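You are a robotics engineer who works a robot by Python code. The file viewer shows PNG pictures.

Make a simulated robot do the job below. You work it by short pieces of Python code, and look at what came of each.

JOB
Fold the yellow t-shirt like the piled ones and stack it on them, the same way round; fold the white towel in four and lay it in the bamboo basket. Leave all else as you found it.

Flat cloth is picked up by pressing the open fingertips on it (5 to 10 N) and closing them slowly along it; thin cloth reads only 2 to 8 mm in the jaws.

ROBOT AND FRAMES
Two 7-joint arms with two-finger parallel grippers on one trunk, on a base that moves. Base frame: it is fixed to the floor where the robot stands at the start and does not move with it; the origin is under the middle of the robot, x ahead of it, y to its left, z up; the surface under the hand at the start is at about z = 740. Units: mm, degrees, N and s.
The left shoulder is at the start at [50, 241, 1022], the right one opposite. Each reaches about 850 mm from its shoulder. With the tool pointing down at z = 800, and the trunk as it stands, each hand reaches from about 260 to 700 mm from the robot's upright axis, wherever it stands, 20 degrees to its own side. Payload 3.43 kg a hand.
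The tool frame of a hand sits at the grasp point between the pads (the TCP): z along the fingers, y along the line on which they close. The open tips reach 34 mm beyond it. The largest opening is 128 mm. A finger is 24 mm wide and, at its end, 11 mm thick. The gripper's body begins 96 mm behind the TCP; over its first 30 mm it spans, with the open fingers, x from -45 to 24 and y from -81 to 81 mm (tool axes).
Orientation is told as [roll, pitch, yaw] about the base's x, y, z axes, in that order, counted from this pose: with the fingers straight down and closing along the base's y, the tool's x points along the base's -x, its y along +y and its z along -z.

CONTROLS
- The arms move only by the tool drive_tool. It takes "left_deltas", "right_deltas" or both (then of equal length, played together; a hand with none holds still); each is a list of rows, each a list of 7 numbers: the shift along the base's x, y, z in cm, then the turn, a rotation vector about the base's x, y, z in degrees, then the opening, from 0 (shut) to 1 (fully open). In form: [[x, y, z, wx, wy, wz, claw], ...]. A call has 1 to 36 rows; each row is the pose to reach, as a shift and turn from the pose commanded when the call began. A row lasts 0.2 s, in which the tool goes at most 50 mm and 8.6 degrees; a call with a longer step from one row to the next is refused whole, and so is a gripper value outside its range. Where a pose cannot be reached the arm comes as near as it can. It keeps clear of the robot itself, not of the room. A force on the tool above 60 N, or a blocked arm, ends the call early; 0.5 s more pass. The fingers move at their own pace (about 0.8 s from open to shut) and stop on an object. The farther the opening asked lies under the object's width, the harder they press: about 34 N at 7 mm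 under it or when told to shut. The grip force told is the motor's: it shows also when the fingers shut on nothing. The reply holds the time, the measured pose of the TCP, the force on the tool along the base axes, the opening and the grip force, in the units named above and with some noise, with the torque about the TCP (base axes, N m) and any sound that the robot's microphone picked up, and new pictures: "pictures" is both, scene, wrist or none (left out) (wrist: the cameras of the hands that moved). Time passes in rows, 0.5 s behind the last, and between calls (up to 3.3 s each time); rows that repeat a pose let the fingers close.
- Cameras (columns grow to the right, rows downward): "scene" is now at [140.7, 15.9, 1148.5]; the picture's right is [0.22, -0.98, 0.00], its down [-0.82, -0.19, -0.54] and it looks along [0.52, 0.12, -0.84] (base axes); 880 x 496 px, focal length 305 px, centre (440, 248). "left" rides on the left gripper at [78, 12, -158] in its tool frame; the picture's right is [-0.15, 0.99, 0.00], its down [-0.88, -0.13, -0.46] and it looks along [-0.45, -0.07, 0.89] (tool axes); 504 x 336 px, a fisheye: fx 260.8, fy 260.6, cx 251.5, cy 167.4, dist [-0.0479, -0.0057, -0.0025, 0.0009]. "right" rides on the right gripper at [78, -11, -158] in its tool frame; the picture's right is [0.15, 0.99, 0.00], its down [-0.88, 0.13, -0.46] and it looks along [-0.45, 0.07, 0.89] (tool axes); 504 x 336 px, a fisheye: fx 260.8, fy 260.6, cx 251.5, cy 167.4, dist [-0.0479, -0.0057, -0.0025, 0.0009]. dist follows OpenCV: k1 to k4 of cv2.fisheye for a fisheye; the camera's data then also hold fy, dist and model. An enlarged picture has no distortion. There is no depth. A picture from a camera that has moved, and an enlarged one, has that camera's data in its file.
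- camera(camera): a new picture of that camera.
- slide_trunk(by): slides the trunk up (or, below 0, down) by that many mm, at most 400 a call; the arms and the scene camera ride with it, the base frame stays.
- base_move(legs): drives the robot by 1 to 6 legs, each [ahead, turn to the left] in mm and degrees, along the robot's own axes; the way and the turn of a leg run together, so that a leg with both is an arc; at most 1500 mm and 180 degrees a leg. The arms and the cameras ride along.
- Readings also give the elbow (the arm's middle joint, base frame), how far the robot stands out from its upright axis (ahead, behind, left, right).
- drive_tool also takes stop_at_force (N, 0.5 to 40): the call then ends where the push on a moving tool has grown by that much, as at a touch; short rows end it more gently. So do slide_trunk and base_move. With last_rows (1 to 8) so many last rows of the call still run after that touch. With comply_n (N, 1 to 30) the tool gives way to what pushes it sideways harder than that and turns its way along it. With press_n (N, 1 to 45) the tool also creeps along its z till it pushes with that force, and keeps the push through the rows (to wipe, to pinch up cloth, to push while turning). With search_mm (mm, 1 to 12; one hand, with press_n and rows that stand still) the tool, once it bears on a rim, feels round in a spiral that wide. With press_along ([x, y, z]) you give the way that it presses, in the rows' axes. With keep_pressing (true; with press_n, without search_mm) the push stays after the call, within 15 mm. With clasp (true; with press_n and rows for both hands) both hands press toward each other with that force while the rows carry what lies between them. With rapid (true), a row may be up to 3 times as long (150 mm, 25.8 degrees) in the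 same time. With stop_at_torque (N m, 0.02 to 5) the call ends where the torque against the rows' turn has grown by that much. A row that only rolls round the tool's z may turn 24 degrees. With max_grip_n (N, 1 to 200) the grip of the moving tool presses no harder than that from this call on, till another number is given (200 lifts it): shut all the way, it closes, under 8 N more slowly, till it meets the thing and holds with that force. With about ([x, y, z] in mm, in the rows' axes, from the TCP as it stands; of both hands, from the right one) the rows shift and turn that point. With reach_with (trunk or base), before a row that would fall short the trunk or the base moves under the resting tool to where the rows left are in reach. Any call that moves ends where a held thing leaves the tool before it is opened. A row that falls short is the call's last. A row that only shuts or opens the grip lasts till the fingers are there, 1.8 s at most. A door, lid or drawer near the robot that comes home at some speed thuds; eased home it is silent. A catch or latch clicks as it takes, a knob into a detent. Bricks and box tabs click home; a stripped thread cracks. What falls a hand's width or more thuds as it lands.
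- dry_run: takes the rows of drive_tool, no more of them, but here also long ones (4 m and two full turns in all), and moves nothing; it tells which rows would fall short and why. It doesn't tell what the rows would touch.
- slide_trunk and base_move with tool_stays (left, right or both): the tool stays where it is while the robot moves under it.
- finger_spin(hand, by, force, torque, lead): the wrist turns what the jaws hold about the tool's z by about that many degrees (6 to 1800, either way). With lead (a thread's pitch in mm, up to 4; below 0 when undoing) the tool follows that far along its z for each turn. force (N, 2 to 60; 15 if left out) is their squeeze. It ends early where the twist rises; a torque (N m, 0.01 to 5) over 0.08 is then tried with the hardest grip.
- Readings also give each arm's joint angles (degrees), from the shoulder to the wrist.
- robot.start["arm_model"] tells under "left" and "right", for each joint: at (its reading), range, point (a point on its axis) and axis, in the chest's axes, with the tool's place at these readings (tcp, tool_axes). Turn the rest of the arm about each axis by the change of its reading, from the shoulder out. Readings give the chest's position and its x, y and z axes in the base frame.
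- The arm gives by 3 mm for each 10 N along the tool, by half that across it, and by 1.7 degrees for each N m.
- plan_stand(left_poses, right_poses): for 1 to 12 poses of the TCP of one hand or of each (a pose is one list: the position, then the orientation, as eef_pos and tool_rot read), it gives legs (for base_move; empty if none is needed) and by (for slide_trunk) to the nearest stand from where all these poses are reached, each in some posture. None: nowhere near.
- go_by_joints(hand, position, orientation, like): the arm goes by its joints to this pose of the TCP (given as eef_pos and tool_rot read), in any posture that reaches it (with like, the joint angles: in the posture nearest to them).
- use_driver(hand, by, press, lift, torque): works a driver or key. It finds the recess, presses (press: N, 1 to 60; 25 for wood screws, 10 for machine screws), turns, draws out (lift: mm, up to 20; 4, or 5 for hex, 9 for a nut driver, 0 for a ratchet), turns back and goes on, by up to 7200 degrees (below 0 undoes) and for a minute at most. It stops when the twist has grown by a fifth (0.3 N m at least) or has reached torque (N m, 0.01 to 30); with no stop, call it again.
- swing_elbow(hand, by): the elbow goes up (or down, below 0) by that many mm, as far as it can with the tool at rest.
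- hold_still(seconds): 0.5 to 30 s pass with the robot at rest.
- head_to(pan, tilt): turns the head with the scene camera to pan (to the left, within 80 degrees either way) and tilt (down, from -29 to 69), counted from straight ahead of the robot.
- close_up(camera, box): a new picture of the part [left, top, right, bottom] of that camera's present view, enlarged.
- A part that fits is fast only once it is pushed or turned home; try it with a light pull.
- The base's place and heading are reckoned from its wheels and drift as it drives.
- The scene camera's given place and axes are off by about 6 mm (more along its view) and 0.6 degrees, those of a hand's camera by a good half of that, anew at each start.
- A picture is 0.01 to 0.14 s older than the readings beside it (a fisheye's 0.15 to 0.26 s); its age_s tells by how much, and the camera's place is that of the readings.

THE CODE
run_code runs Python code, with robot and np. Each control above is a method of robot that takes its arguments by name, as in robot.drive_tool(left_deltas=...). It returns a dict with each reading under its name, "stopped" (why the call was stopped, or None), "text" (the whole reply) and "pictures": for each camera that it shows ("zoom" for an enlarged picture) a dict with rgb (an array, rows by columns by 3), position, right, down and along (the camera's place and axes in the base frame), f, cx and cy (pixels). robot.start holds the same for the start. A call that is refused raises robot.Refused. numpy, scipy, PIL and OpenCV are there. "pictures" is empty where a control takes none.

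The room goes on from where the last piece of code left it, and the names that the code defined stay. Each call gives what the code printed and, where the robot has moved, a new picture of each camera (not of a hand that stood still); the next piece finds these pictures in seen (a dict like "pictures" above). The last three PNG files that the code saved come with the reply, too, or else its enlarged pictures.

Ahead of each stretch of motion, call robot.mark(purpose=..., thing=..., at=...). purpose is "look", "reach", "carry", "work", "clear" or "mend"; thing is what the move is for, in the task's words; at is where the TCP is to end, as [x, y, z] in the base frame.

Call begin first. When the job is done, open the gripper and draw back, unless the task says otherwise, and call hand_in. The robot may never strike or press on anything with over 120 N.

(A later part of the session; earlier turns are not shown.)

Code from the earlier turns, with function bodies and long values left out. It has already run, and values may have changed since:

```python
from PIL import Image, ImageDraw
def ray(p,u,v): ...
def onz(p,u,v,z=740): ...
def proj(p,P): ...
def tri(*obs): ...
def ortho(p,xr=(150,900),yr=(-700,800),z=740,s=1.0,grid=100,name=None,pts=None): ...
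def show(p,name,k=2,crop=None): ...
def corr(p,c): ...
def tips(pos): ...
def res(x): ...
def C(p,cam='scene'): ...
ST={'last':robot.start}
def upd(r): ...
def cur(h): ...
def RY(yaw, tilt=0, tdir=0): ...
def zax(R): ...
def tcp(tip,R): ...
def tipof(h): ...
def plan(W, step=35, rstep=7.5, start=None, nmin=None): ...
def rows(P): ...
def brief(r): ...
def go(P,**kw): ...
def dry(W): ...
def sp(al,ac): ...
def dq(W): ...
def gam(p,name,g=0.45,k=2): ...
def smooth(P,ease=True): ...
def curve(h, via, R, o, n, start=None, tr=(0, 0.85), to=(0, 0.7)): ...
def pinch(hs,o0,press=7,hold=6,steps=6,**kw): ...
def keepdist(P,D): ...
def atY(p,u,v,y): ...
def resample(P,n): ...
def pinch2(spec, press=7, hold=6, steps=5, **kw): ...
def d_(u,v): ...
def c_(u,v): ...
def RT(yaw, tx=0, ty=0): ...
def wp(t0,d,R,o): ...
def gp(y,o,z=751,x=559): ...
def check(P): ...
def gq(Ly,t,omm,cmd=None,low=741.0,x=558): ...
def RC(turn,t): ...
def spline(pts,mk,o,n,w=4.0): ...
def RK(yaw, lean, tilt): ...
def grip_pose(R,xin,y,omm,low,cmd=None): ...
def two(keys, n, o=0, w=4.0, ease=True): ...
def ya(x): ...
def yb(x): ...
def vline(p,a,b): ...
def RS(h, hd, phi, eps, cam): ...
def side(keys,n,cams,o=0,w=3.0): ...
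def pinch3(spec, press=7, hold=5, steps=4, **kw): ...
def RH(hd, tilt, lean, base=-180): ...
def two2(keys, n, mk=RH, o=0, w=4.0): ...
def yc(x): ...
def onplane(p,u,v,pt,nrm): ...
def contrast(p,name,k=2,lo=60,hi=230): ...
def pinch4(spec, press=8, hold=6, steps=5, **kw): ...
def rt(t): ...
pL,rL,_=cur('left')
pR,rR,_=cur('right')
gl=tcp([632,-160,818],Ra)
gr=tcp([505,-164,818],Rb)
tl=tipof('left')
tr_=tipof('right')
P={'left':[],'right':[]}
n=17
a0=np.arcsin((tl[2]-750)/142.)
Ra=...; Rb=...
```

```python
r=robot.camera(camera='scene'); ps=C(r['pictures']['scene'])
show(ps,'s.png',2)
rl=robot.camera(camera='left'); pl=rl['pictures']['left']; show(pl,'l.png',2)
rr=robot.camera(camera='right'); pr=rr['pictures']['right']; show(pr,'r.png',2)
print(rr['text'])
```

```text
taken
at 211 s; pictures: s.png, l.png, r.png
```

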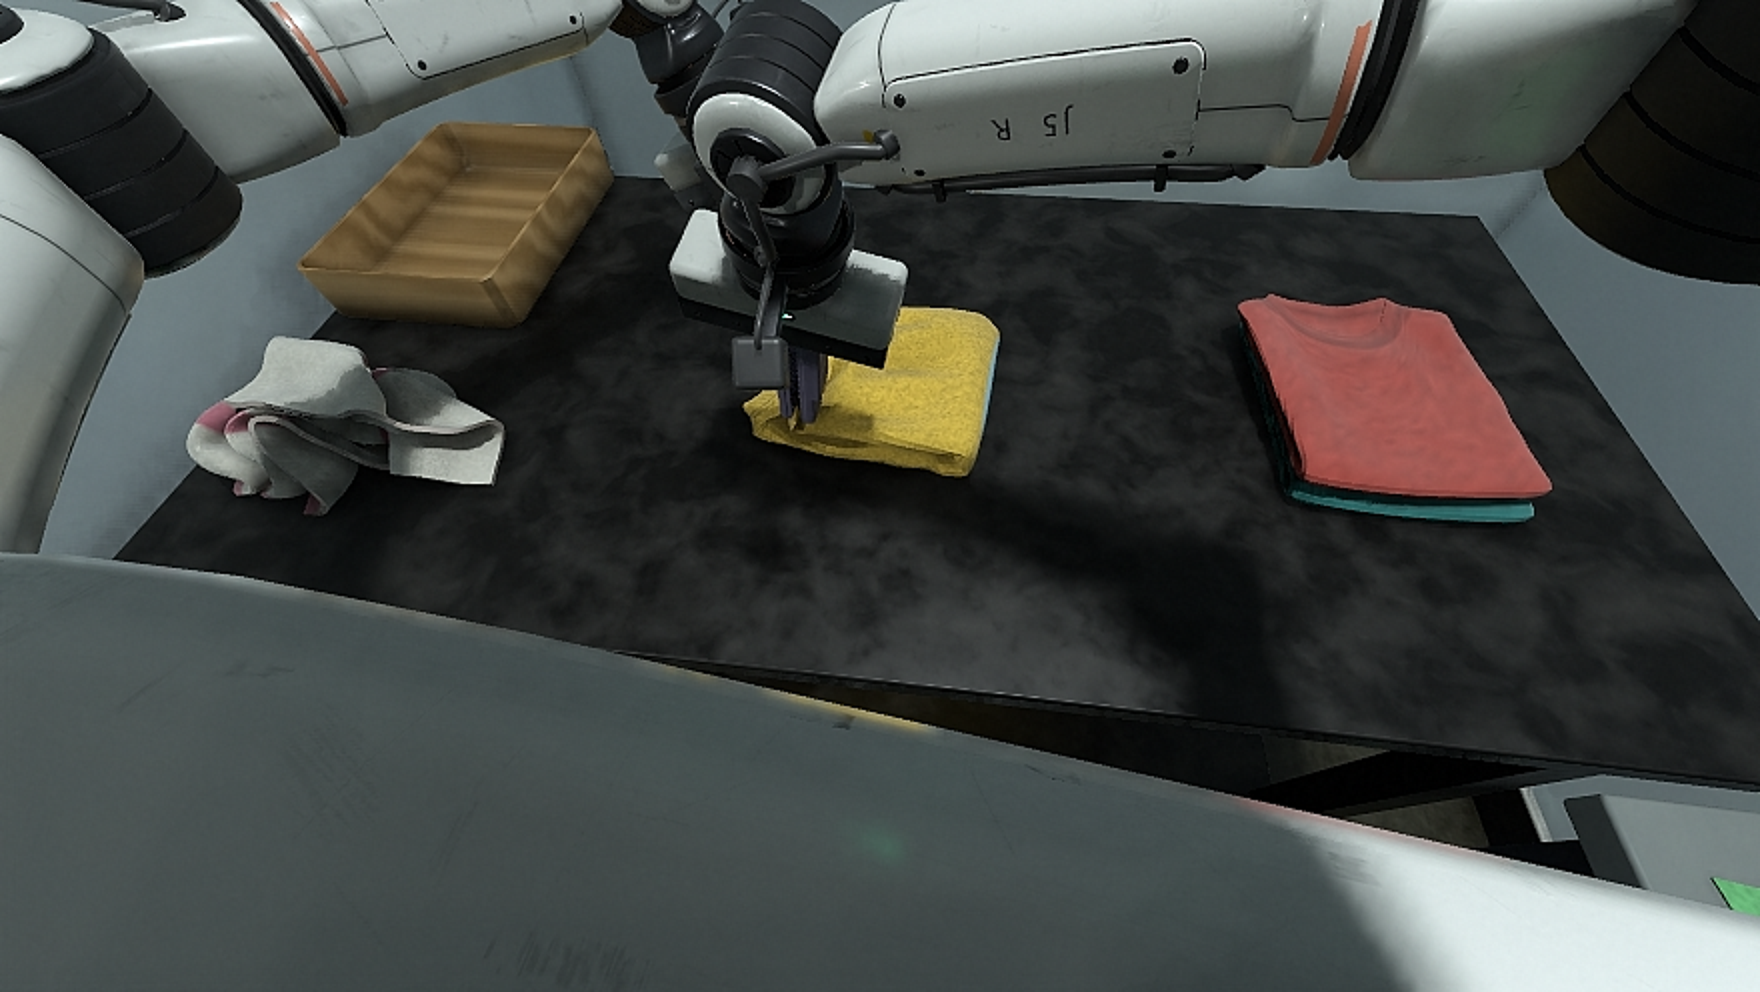

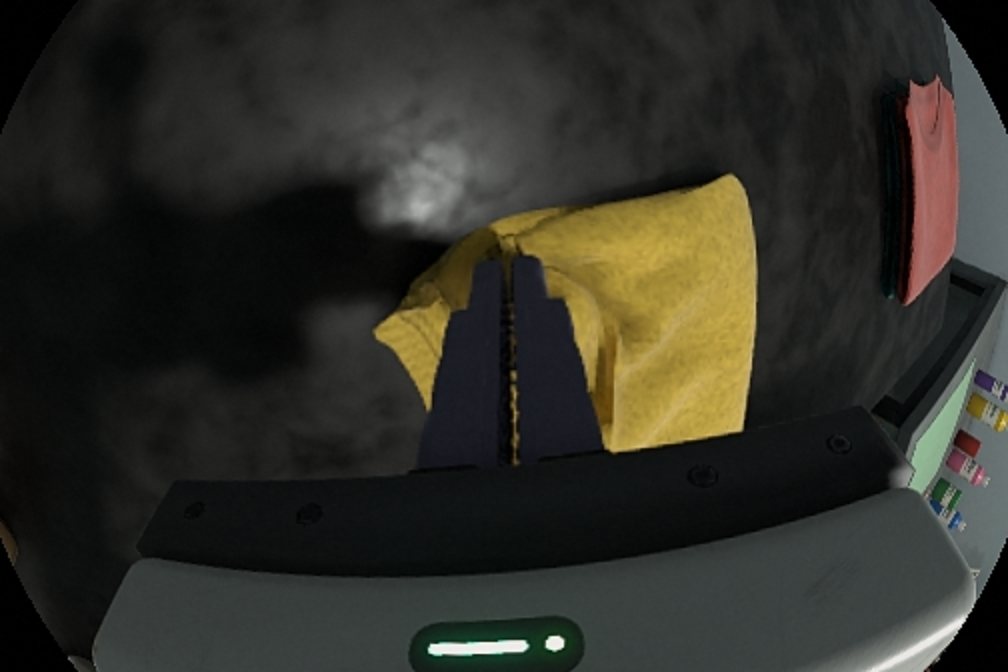

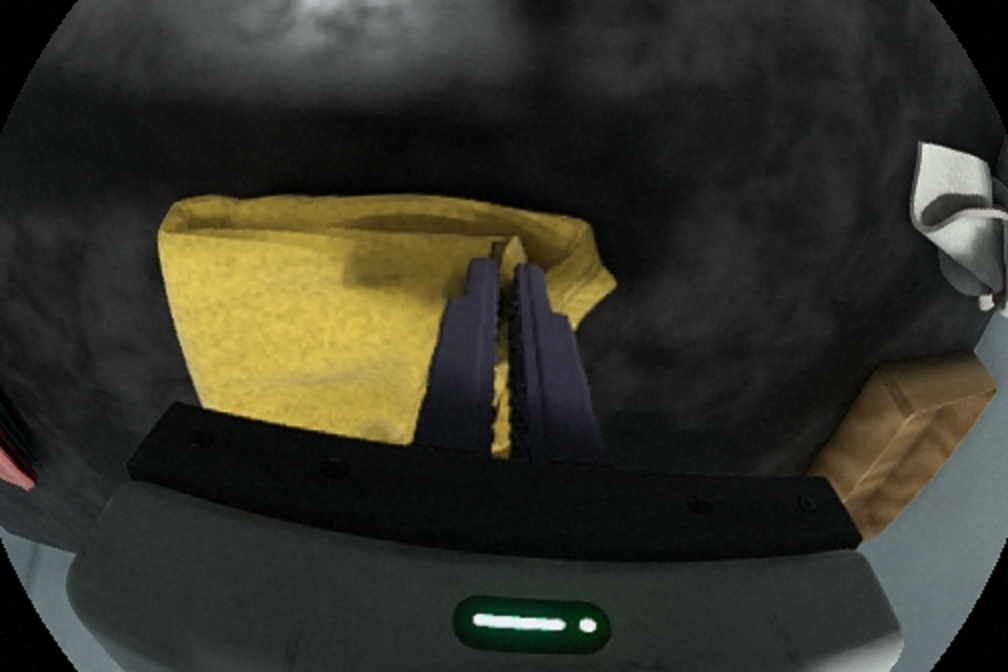

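```python
tl=tipof('left');tr_=tipof('right');print(tl,tr_)
RL=lambda ty:RT(-180,0,ty); RR=lambda tx,ty:RT(0,tx,ty)
L=[wp(tl,(0,1,2),RL(-24),0.10),wp(tl,(0,3,4),RL(-24),0.18),wp(tl,(0,10,6),RL(-23),0.22),wp(tl,(0,20,6),RL(-22),0.22),wp(tl,(0,31,6),RL(-21),0.22),wp(tl,(0,42,10),RL(-20),0.22),wp(tl,(0,52,24),RL(-19),0.24),wp(tl,(0,58,50),RL(-18),0.3),wp(tl,(-4,60,80),RL(-16),0.4)]
Rr=[wp(tr_,(0,1,2),RR(12,9),0.12),wp(tr_,(0,3,4),RR(12,10),0.2),wp(tr_,(0,10,5),RR(12,11),0.24),wp(tr_,(0,20,5),RR(12,13),0.24),wp(tr_,(0,31,6),RR(12,15),0.24),wp(tr_,(0,41,10),RR(12,17),0.24),wp(tr_,(-2,46,26),RR(12,18),0.26),wp(tr_,(-8,38,52),RR(12,17),0.3),wp(tr_,(-18,10,76),RR(12,15),0.35)]
# right hand draws back to its own side, left stays above the open end
Rr+=curve('right',[(470,90,885),(455,-20,880),(450,-90,870)],RT(0,5,14),0.45,7,start=Rr[-1])
L+=curve('left',[(615,255,885),(600,250,885)],RT(-180,0,-10),0.8,7,start=L[-1])
P={'left':L,'right':Rr};check(P)
```

```text
[633.3 173.7 765.3] [504.3 168.3 765.9]
left 16 max step 30.6 max turn 2.0
right 16 max step 45.7 max turn 2.0
every row is in reach
at 211 s; pictures: scene
```

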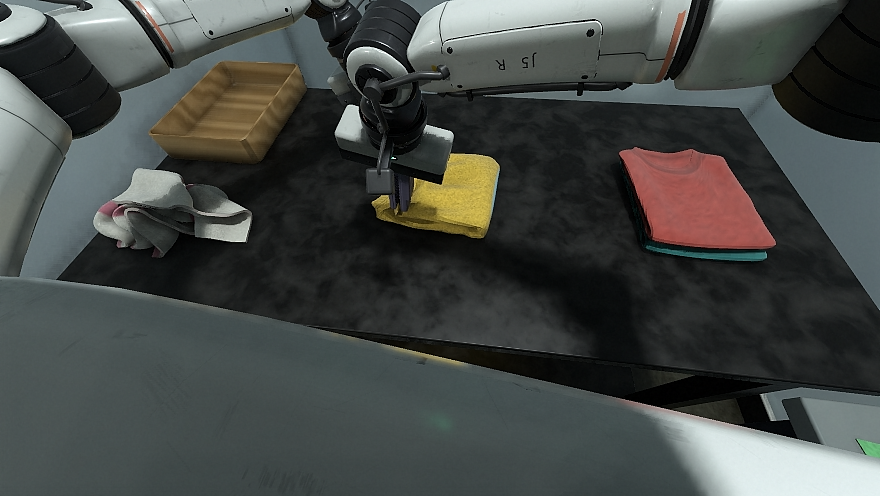

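```python
robot.mark(purpose='clear',thing='yellow t-shirt',at=[600.,250.,885.])
r=go(P)
r=robot.camera(camera='scene'); ps=C(r['pictures']['scene'])
z=robot.close_up(camera='scene',box=[340,120,540,260])
pl=C(robot.camera(camera='left')['pictures']['left'],'left')
Image.fromarray(z['pictures']['zoom']['rgb']).save('z.png')
ortho(ps,xr=(420,720),yr=(-40,280),z=757,s=3,grid=50,name='o.png')
ortho(pl,xr=(420,720),yr=(-40,280),z=757,s=3,grid=50,name='ol.png')
```

```text
stopped: None t 215.0
left [599.6, 249.5, 886.1] [10.2, -0.2, -179.7] F [-2.8, 2.3, 1.4] open 102.8 grip 0.1 elbow [339.0, 436.0, 1085.0] q [105.6, 42.5, -97.8, 75.5, 109.1, -90.2, -146.5]
right [449.5, -89.9, 869.8] [13.7, -4.7, -1.2] F [1.7, 0.9, 1.2] open 58.1 grip 0.1 elbow [336.0, -431.0, 1106.0] q [110.4, 41.4, -98.3, 118.5, -75.6, 73.1, -103.5]
left joints allow a turn about the tool's z of: [20.0, -330.0] | right joints allow a turn about the tool's z of: [300.0, -70.0] | robot x, y, heading: [55.5, 0.5, 0.0] | chest position: [55.0, 0.0, 1022.9] | stops so far: 1
at 215 s; pictures: scene, right, left, z.png, o.png, ol.png
```

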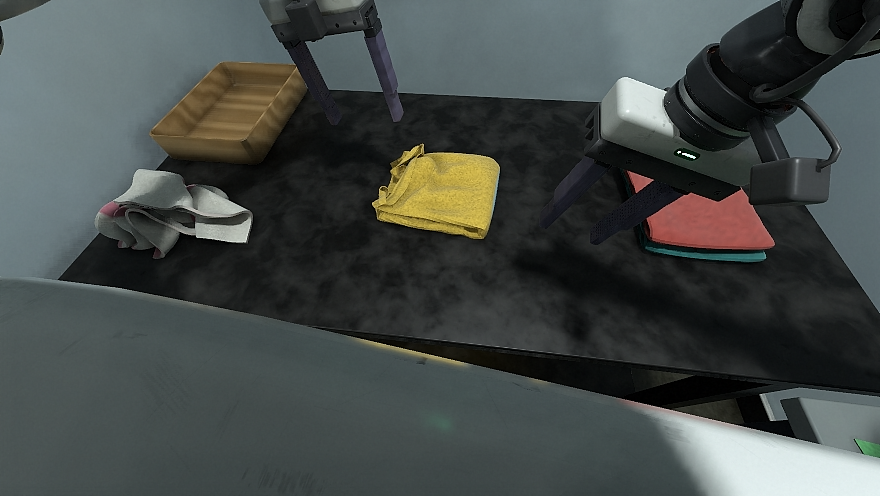

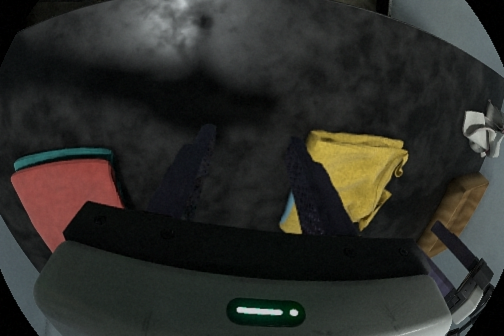

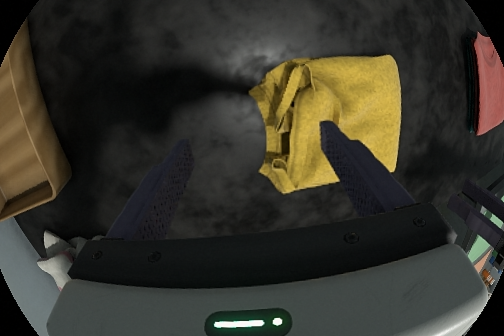

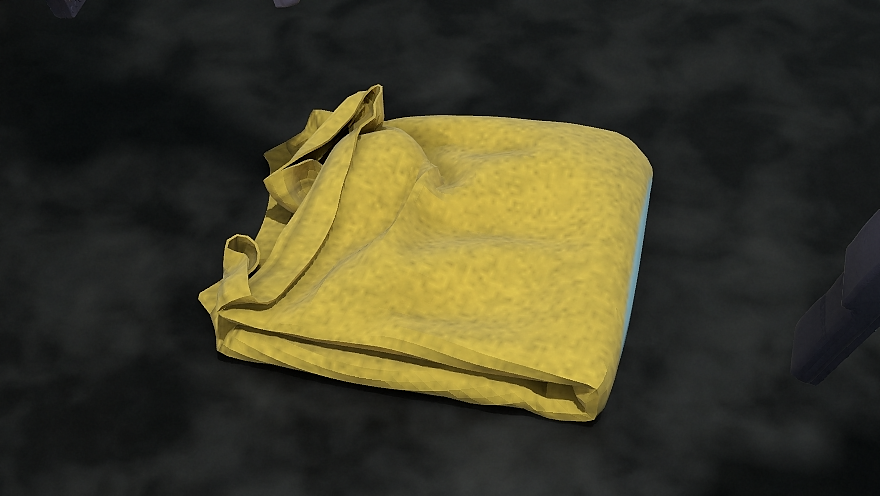

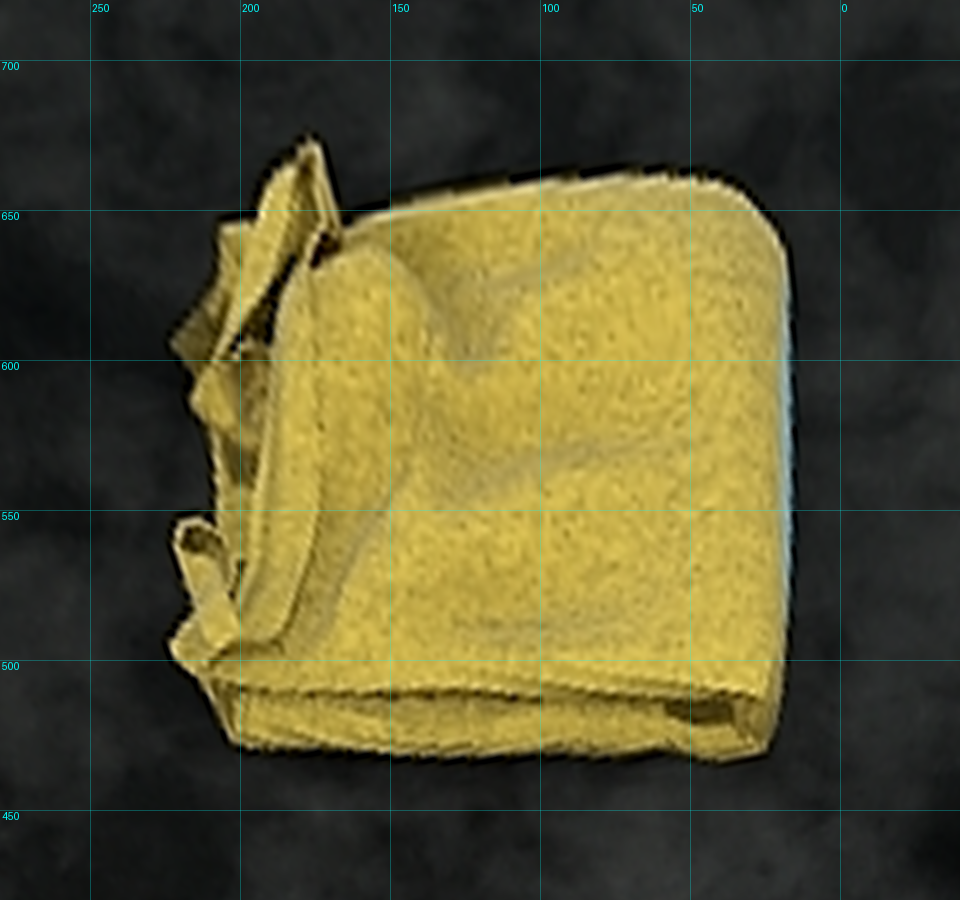

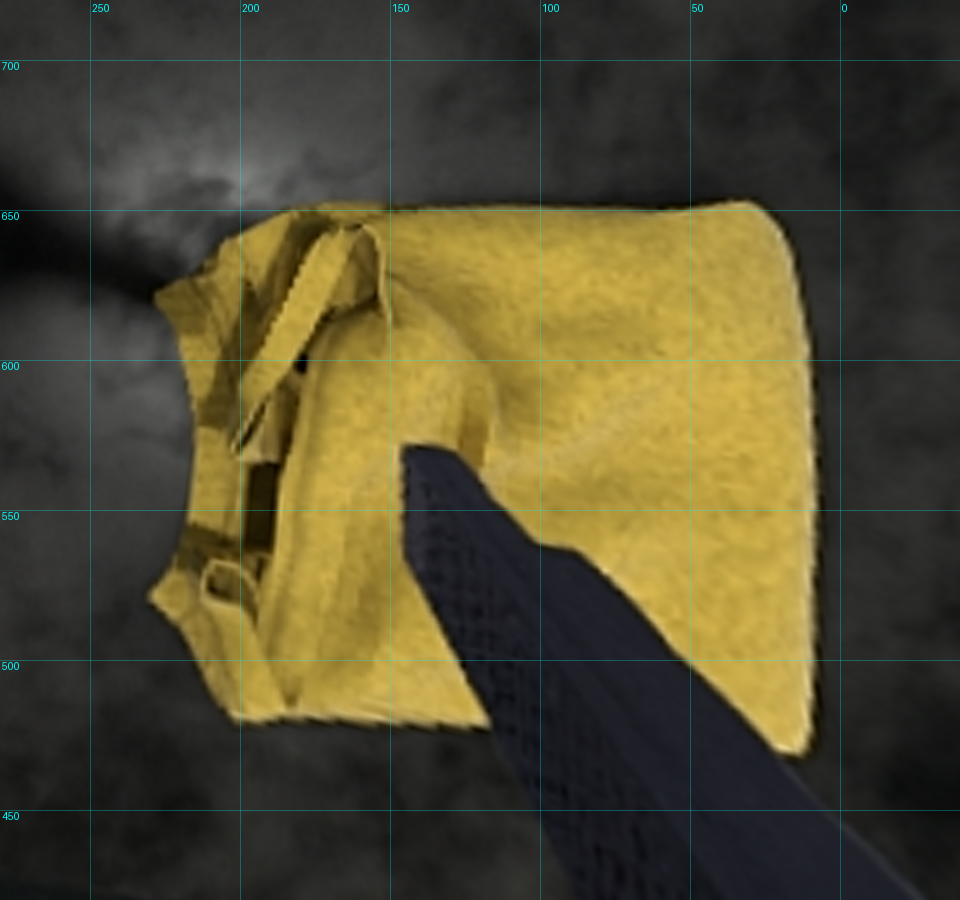

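```python
z1=robot.close_up(camera='left',box=[230,40,410,200]);Image.fromarray(z1['pictures']['zoom']['rgb']).save('z1.png')
z2=robot.close_up(camera='right',box=[280,115,430,245]);Image.fromarray(z2['pictures']['zoom']['rgb']).save('z2.png')
z3=robot.close_up(camera='scene',box=[360,135,460,235]);Image.fromarray(z3['pictures']['zoom']['rgb']).save('z3.png')
```

```text
at 215 s; pictures: z1.png, z2.png, z3.png
```

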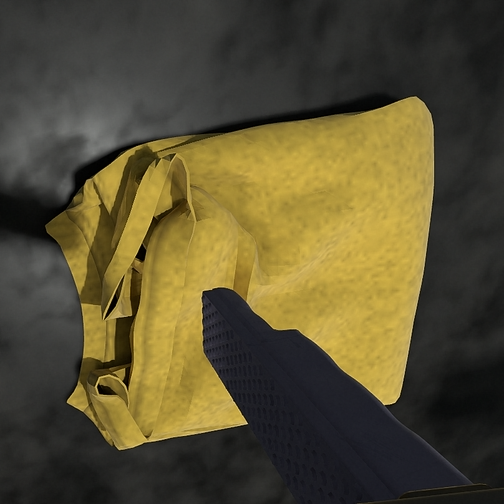

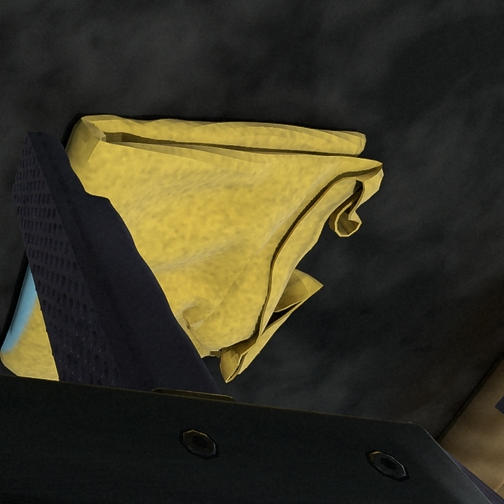

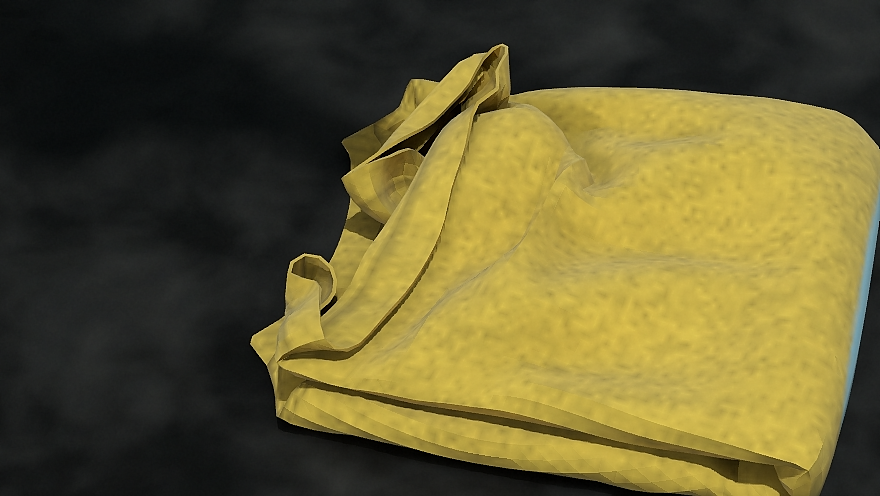

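```python
R1=RT(-180,4,2)
g=tcp((630,104,766),R1)
P={'left':curve('left',[(612,130,880),g+np.array([0,0,45]),g],R1,0.10,8)}
if check(P):
    robot.mark(purpose='reach',thing='yellow t-shirt',at=[float(v) for v in g])
    go(P)
    robot.mark(purpose='work',thing='yellow t-shirt',at=[float(g[0]),float(g[1]+46),float(g[2]-10)])
    os_=[0.10]*4+list(np.linspace(0.10,0.80,10)[1:])+[0.8]
    L=[]
    for i,o in enumerate(os_):
        oo=os_[max(i-1,0)]*128
        L.append([0,(oo-12.8)/20,-0.3*min(1,(i+1)/2),0,0,0,float(o)])
    r=upd(robot.drive_tool(left_deltas=L,press_n=5));brief(r)
    z3=robot.close_up(camera='scene',box=[340,120,540,260]);Image.fromarray(z3['pictures']['zoom']['rgb']).save('z3.png')
    print(tipof('left'))
```

```text
left 8 max step 29.1 max turn 1.9
every row is in reach
stopped: None t 217.0
left [627.3, 102.9, 799.6] [-2.2, 4.2, 179.8] F [-3.5, 2.5, 0.3] open 12.9 grip 0.0 elbow [404.0, 310.0, 1069.0] q [99.7, 16.4, -104.5, 68.6, 98.4, -81.7, -129.4]
right [449.6, -89.5, 870.0] [13.7, -4.8, -1.2] F [0.9, 0.6, 0.7] open 58.1 grip 0.0 elbow [337.0, -431.0, 1106.0] q [110.4, 41.3, -98.2, 118.4, -75.5, 73.2, -103.4]
left joints allow a turn about the tool's z of: [40.0, -310.0] | robot x, y, heading: [55.5, 0.5, 0.0] | chest position: [54.9, 0.1, 1022.5] | stops so far: 1
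stopped: None t 220.5
left [628.2, 147.5, 788.9] [-2.0, 4.2, 179.7] F [-2.8, 0.0, 3.5] open 102.8 grip 0.4 elbow [395.0, 345.0, 1061.0] q [98.6, 23.2, -104.3, 72.4, 96.4, -80.7, -132.1]
right [449.6, -89.6, 869.9] [13.7, -4.7, -1.3] F [1.0, 0.4, 0.8] open 58.1 grip 0.0 elbow [337.0, -431.0, 1106.0] q [110.4, 41.3, -98.2, 118.4, -75.5, 73.2, -103.4]
left joints allow a turn about the tool's z of: [40.0, -310.0] | robot x, y, heading: [55.5, 0.5, 0.0] | chest position: [55.0, 0.0, 1022.5] | stops so far: 1
[630.7 148.7 755. ]
at 221 s; pictures: scene, left, z3.png
```

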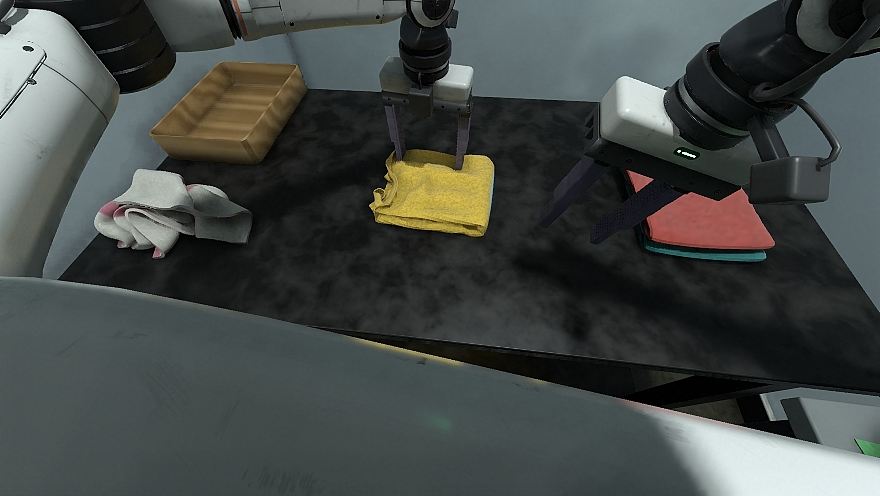

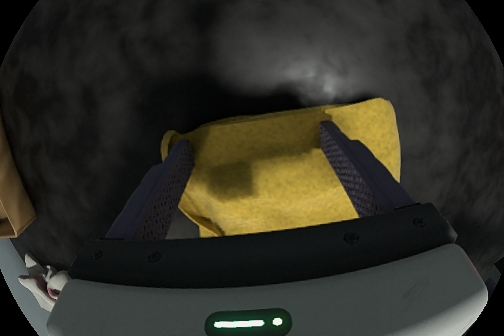

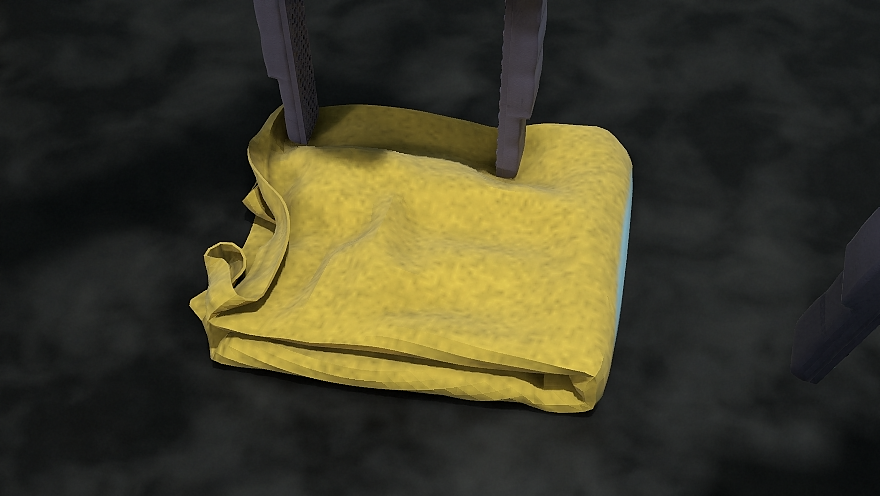

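```python
t0=tipof('left');R1=cur('left')[1]
L=[wp(t0,(0,0,0),R1,0.9),wp(t0,(0,6,0),R1,1.0),wp(t0,(0,12,0.5),R1,1.0),wp(t0,(0,13,4),R1,1.0),wp(t0,(0,15,16),R1,1.0),wp(t0,(-4,12,36),R1,1.0)]
R2=RT(-180,0,0)
g=tcp((565,96,800),R2)
L+=curve('left',[(605,140,845),g+np.array([0,0,8]),g],R2,0.82,4,start=L[-1])
P={'left':L}
if check(P):
    robot.mark(purpose='work',thing='yellow t-shirt',at=[float(v) for v in g])
    go(P)
    ps=C(robot.camera(camera='scene')['pictures']['scene'])
    z3=robot.close_up(camera='scene',box=[340,120,540,260]);Image.fromarray(z3['pictures']['zoom']['rgb']).save('z3.png')
    pl=C(robot.camera(camera='left')['pictures']['left'],'left')
    ortho(ps,xr=(420,720),yr=(-40,280),z=755,s=3,grid=50,name='o.png')
    ortho(pl,xr=(420,720),yr=(-40,280),z=755,s=3,grid=50,name='ol.png')
```

```text
left 10 max step 26.7 max turn 1.4
every row is in reach
stopped: None t 223.6
left [564.8, 95.9, 833.5] [-0.4, -0.1, 179.9] F [-0.5, 1.0, 0.6] open 104.7 grip 0.1 elbow [393.0, 340.0, 1084.0] q [102.9, 22.2, -100.4, 82.4, 102.4, -86.7, -121.4]
right [449.7, -89.5, 869.9] [13.7, -4.7, -1.2] F [1.1, 0.4, 0.9] open 58.1 grip 0.1 elbow [337.0, -431.0, 1105.0] q [110.5, 41.3, -98.2, 118.4, -75.4, 73.2, -103.4]
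left joints allow a turn about the tool's z of: [50.0, -310.0] | robot x, y, heading: [55.5, 0.5, 0.0] | chest position: [55.0, 0.1, 1022.1] | stops so far: 1
at 224 s; pictures: scene, left, z3.png, o.png, ol.png
```

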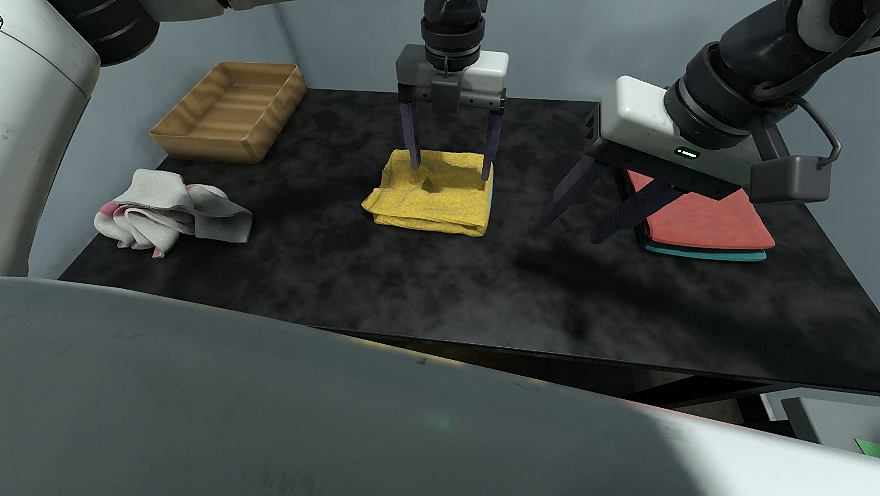

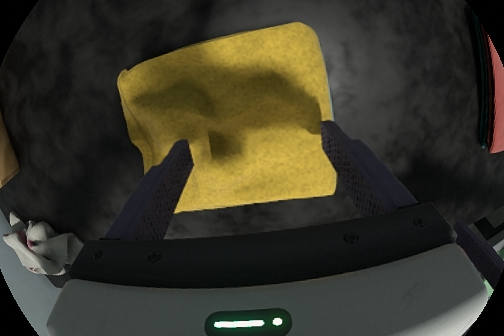

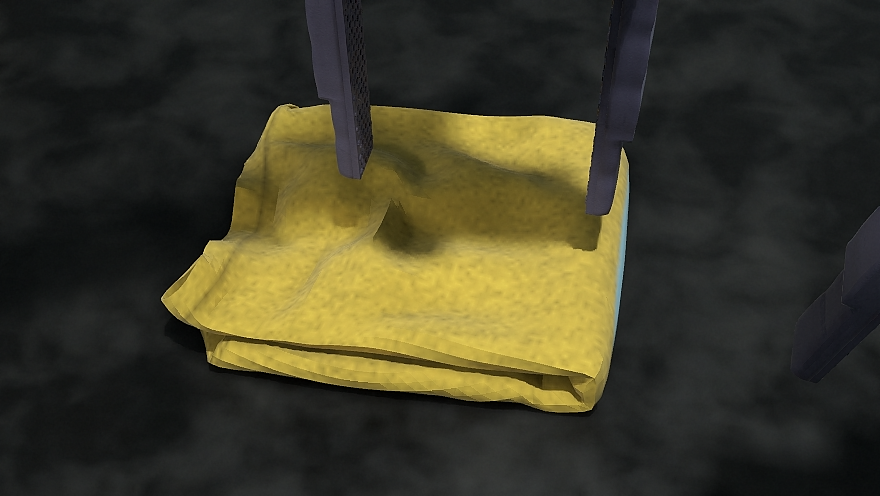

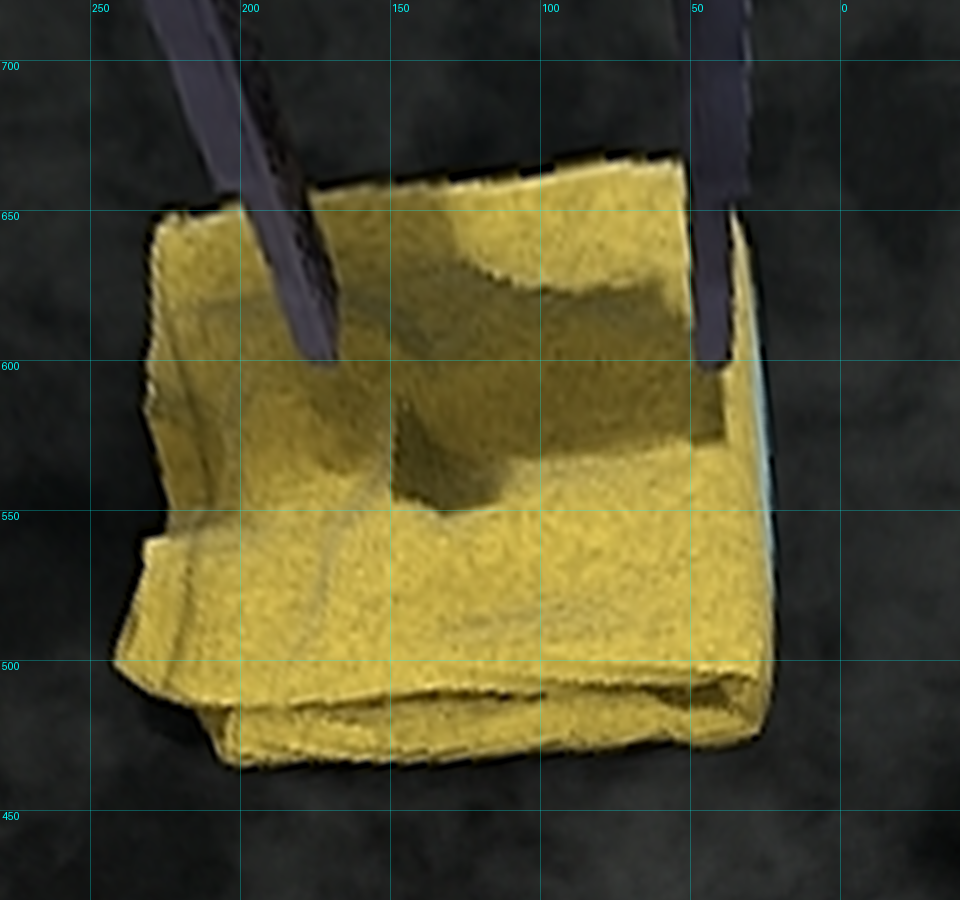

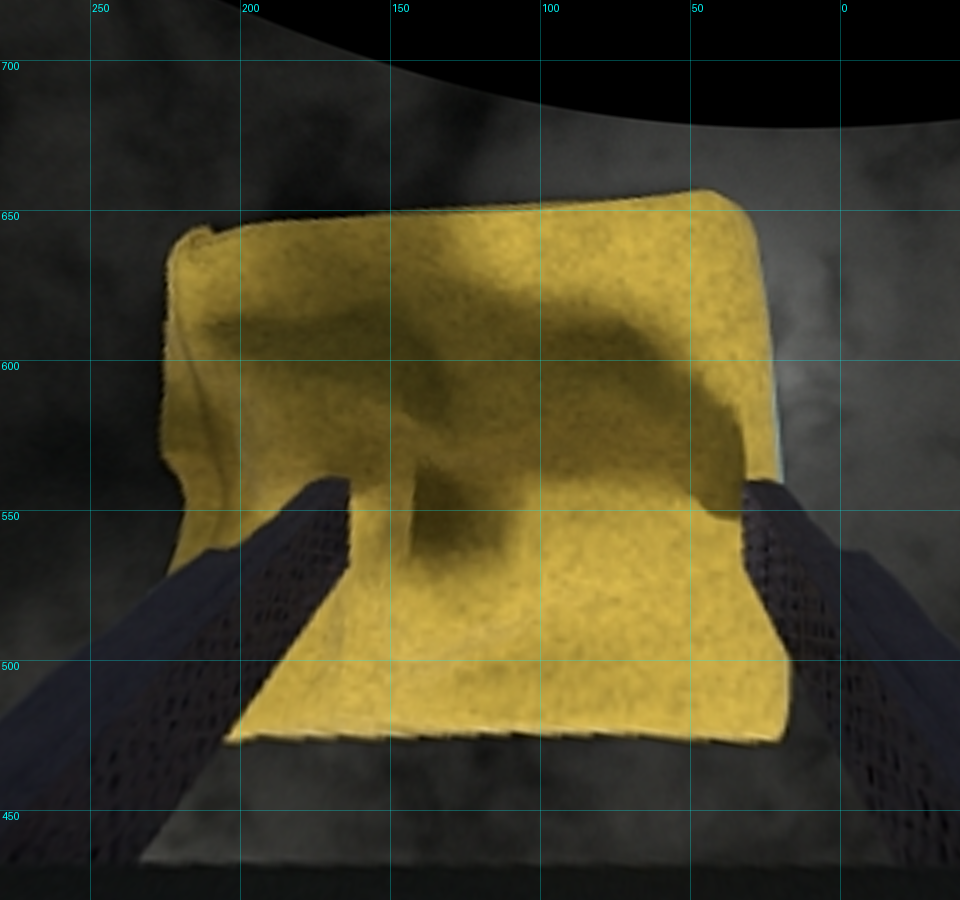

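```python
hd=6;es=np.array([np.cos(np.radians(hd)),np.sin(np.radians(hd)),0]);uu=np.array([-es[1],es[0],0])
E=np.array([319.,-100,0])
cl=E-22*es
cams={'left':1,'right':-1}
def sp(h,off,z,phi=0,eps=42,o=0.4,c=None):
    c=cl if c is None else c
    sg=1 if h=='left' else -1;R=RS(h,hd,phi,eps,cams[h]);return (tcp(c+sg*uu*off+np.array([0,0,z]),R),R,o)
pre=sp('right',165,800)
Pr=curve('right',[(420,-220,870),pre[0]],pre[1],0.4,9)
print(dq({'right':Pr+[sp('right',120,745),sp('right',62,742)]}))
print(dq({'left':[(tcp((563,99,755),RT(-180)),RT(-180),0.82),(tcp((480,0,755),RT(-133)),RT(-133),0.82),(tcp((390,-93,755),RT(-86)),RT(-86),0.82),(tcp((380,-50,820),RT(-110,0,-15)),RT(-110,0,-15),0.6),sp('left',150,800),sp('left',120,745),sp('left',62,742)]}))
KE=[(cl[0],cl[1],745,6,124,0,42,0,42),(315,-99,800,6,124,25,38,25,38),(370,-105,900,6,124,60,20,60,15),(425,-140,975,6,124,90,0,95,-15),(465,-220,1010,7,124,100,-20,115,-45),(490,-310,995,8.5,124,105,-30,122,-60),(570,-299,910,8.5,124,130,-38,140,-60),(685,-282,795,8.5,124,165,-45,158,-58)]
Q=side(KE,28,cams)
Q['left']=[sp('left',150,800),sp('left',62,742)]+Q['left'];Q['right']=[pre,sp('right',62,742)]+Q['right']
print(dq(Q))
```

```text
every row is in reach
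left hand would fall short: row 3, 4, 5, 6, 7 (row 3: the arm would meet the other arm; short by 108.0 mm and 39.0 degrees; the last pose is in reach with the trunk moved by 50.0 mm; with reach_with the robot looks for a place from which the rows are in reach)
left hand would fall short: row 1, 2, 3, 29 (row 1: joint 4 at its end (1 is at the shoulder); short by 65.0 mm and 11.0 degrees; another posture of the arm reaches the last pose; with reach_with the robot looks for a place from which the rows are in reach)
at 224 s; pictures: scene
```

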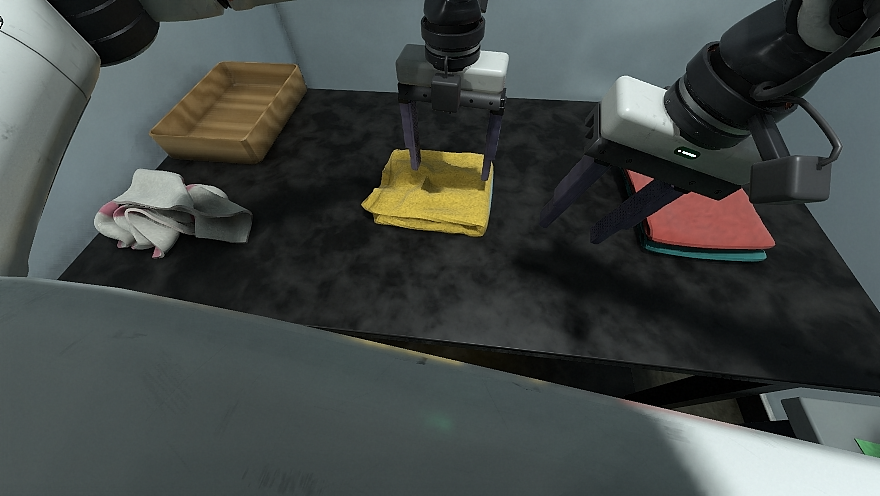

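```python
am=robot.start['arm_model']
import json
for h in('left','right'):
    print(h,json.dumps(am[h])[:1800])
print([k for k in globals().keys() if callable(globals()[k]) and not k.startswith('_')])
print({k:v for k,v in ST['last'].items() if k not in('text',)})
```

```text
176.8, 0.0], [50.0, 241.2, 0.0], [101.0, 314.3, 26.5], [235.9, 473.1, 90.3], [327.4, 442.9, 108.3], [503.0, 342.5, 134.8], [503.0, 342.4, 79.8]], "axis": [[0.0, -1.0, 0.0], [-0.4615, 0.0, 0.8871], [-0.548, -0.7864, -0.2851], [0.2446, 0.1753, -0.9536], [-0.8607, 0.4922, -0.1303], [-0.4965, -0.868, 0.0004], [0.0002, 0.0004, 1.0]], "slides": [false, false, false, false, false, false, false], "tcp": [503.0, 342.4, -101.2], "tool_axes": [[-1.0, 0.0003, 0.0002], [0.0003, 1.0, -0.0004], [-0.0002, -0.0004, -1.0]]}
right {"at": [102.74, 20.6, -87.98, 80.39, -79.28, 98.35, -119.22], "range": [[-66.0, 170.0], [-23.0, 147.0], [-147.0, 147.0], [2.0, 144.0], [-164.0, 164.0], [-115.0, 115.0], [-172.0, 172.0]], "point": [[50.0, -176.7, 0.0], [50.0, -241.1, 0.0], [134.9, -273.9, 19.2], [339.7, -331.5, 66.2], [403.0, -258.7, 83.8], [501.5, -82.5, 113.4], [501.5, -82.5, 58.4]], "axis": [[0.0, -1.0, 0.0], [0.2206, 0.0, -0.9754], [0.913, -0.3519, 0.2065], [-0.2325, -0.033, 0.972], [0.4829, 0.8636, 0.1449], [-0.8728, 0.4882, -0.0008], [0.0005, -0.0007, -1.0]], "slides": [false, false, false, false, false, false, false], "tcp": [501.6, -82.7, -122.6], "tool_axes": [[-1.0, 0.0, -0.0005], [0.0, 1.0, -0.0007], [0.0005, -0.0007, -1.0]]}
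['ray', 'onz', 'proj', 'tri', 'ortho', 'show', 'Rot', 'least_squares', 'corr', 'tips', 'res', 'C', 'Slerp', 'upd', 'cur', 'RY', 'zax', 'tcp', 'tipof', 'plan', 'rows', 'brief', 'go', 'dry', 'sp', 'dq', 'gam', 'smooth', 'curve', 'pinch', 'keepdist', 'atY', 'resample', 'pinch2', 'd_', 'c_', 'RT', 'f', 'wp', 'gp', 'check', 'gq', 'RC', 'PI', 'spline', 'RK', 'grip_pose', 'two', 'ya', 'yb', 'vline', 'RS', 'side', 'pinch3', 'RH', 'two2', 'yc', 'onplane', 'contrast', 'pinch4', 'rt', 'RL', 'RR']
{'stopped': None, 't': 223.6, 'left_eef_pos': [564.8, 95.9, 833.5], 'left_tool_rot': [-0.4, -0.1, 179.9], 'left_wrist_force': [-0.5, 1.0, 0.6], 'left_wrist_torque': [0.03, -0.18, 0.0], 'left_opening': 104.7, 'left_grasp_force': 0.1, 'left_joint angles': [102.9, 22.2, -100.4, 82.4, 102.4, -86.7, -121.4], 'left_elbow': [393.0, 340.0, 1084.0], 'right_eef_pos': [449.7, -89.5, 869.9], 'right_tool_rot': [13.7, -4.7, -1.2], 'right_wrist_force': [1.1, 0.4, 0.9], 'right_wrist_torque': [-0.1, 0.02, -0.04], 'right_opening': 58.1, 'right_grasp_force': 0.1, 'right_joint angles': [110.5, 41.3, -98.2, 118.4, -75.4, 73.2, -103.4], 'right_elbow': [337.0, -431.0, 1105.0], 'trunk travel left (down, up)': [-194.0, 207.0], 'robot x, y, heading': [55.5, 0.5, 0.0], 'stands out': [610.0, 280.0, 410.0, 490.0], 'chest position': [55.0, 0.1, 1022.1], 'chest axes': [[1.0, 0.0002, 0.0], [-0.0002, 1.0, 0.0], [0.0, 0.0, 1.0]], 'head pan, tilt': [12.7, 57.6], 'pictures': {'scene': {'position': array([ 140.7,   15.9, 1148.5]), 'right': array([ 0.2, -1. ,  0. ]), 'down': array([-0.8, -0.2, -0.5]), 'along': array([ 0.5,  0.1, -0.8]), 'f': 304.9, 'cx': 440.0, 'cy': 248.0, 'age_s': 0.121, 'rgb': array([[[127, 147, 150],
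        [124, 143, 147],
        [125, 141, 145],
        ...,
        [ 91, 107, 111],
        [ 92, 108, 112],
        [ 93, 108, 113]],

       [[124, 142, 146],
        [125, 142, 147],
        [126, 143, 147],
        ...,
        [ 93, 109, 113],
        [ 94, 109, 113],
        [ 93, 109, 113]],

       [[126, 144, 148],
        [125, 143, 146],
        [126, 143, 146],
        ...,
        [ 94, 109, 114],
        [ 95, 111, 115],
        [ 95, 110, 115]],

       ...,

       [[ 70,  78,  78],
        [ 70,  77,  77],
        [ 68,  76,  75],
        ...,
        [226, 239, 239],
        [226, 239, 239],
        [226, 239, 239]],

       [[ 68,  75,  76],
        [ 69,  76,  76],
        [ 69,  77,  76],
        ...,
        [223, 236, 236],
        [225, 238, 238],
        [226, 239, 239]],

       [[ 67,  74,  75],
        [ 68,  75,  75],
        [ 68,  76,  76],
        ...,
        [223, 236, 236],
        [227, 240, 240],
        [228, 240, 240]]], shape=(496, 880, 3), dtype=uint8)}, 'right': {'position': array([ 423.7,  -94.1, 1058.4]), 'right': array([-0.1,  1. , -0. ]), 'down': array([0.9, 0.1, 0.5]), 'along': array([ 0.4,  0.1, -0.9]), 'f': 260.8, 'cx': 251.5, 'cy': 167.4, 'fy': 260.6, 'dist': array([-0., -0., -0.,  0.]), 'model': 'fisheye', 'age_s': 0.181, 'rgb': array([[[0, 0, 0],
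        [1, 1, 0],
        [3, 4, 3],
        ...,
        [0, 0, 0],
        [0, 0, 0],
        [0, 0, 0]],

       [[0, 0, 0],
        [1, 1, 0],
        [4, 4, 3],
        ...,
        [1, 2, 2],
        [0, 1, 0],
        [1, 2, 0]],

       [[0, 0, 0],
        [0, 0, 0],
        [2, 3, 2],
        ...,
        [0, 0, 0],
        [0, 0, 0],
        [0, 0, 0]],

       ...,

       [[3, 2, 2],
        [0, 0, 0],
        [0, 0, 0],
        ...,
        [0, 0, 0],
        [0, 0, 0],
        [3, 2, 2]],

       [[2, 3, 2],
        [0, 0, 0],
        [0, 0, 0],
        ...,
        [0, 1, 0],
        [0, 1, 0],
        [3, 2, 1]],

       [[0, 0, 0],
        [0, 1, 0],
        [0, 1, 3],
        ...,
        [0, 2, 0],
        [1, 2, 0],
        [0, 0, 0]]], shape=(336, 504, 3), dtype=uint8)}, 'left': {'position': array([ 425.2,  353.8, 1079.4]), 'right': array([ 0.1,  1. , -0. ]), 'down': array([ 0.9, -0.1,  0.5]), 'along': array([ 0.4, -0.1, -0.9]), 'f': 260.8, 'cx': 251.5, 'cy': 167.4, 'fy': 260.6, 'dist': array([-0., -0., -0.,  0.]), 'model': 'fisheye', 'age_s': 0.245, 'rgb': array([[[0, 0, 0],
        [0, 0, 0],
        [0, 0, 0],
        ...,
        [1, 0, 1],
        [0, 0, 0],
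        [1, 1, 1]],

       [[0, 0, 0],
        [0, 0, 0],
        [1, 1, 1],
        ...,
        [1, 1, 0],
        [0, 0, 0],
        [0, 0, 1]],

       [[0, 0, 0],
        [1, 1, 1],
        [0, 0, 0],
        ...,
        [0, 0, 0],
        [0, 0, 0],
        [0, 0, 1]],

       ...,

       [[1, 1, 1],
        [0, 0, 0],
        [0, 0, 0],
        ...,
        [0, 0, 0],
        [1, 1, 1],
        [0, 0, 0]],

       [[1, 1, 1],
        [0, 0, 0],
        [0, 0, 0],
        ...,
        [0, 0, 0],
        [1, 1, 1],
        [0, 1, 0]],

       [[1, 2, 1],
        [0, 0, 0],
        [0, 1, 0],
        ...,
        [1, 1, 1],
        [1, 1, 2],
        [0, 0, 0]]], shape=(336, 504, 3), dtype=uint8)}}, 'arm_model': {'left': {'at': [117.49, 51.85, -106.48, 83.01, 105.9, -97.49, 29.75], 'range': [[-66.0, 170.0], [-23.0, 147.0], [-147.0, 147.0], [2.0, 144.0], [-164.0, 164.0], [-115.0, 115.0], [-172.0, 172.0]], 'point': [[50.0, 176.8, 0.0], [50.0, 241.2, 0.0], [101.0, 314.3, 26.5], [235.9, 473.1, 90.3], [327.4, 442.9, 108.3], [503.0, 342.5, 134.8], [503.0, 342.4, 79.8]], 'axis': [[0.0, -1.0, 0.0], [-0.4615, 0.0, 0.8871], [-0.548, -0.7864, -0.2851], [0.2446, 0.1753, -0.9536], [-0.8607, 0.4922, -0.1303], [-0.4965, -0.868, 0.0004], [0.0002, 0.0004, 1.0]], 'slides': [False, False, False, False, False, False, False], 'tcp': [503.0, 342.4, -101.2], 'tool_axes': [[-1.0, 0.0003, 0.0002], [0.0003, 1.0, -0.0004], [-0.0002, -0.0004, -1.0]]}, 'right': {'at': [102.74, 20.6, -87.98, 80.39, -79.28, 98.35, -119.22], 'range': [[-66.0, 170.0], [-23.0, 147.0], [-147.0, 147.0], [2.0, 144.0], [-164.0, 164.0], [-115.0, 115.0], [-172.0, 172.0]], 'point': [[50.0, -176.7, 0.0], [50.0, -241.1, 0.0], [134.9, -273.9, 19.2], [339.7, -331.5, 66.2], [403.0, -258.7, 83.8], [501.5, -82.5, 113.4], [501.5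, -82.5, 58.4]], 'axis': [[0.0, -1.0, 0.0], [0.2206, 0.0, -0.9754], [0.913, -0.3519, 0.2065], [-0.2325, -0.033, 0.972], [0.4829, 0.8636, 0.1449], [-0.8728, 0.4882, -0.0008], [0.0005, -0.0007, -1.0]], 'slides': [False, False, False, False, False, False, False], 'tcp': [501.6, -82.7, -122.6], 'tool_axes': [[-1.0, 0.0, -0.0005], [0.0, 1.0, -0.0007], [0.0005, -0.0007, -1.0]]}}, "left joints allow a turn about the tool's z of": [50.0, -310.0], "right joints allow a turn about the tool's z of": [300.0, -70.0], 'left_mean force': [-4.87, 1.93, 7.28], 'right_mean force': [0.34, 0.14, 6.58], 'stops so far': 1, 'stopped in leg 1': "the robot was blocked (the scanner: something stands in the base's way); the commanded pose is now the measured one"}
at 224 s; pictures: none, as the robot has not moved
```

```python
R2=RT(-178,0,0)
g=tcp((563,99,763),R2)
Rp=RS('right',6,8,58,-1)
P={'left':curve('left',[g+np.array([0,0,15]),g],R2,0.82,7),'right':curve('right',[(440,-200,870),tcp((400,-290,805),Rp)],Rp,0.45,7)}
if check(P):
    robot.mark(purpose='reach',thing='yellow t-shirt',at=[float(v) for v in g])
    go(P)
    D=spline([(563,99,763,-178),(525,35,763,-150),(490,-45,763,-105),(450,-84,763,-84)],lambda y:RT(y),0.82,22,w=1.0)
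    D=[(tcp((563,99,763),R2),R2,0.82)]*4+D
    D=[(p-np.array([0,0,3.]),R,o) for p,R,o in D]
    print(dq({'left':D}))
```

```text
left 7 max step 6.4 max turn 0.4
right 7 max step 39.5 max turn 3.9
every row is in reach
stopped: None t 225.6
left [563.3, 99.2, 797.3] [0.1, -0.1, -178.0] F [-1.7, 2.0, -0.7] open 104.7 grip 0.1 elbow [394.0, 345.0, 1070.0] q [100.2, 23.1, -102.9, 84.0, 100.5, -82.3, -118.9]
right [406.2, -307.9, 833.3] [32.2, 8.1, 6.1] F [1.9, 2.3, 1.3] open 58.1 grip 0.0 elbow [169.0, -545.0, 1029.0] q [98.6, 81.6, -97.8, 108.0, -55.7, 86.1, -158.6]
left joints allow a turn about the tool's z of: [50.0, -310.0] | right joints allow a turn about the tool's z of: [330.0, -10.0] | robot x, y, heading: [55.5, 0.5, 0.0] | chest position: [55.0, 0.1, 1022.0] | stops so far: 1
every row is in reach
at 226 s; pictures: scene, right, left
```

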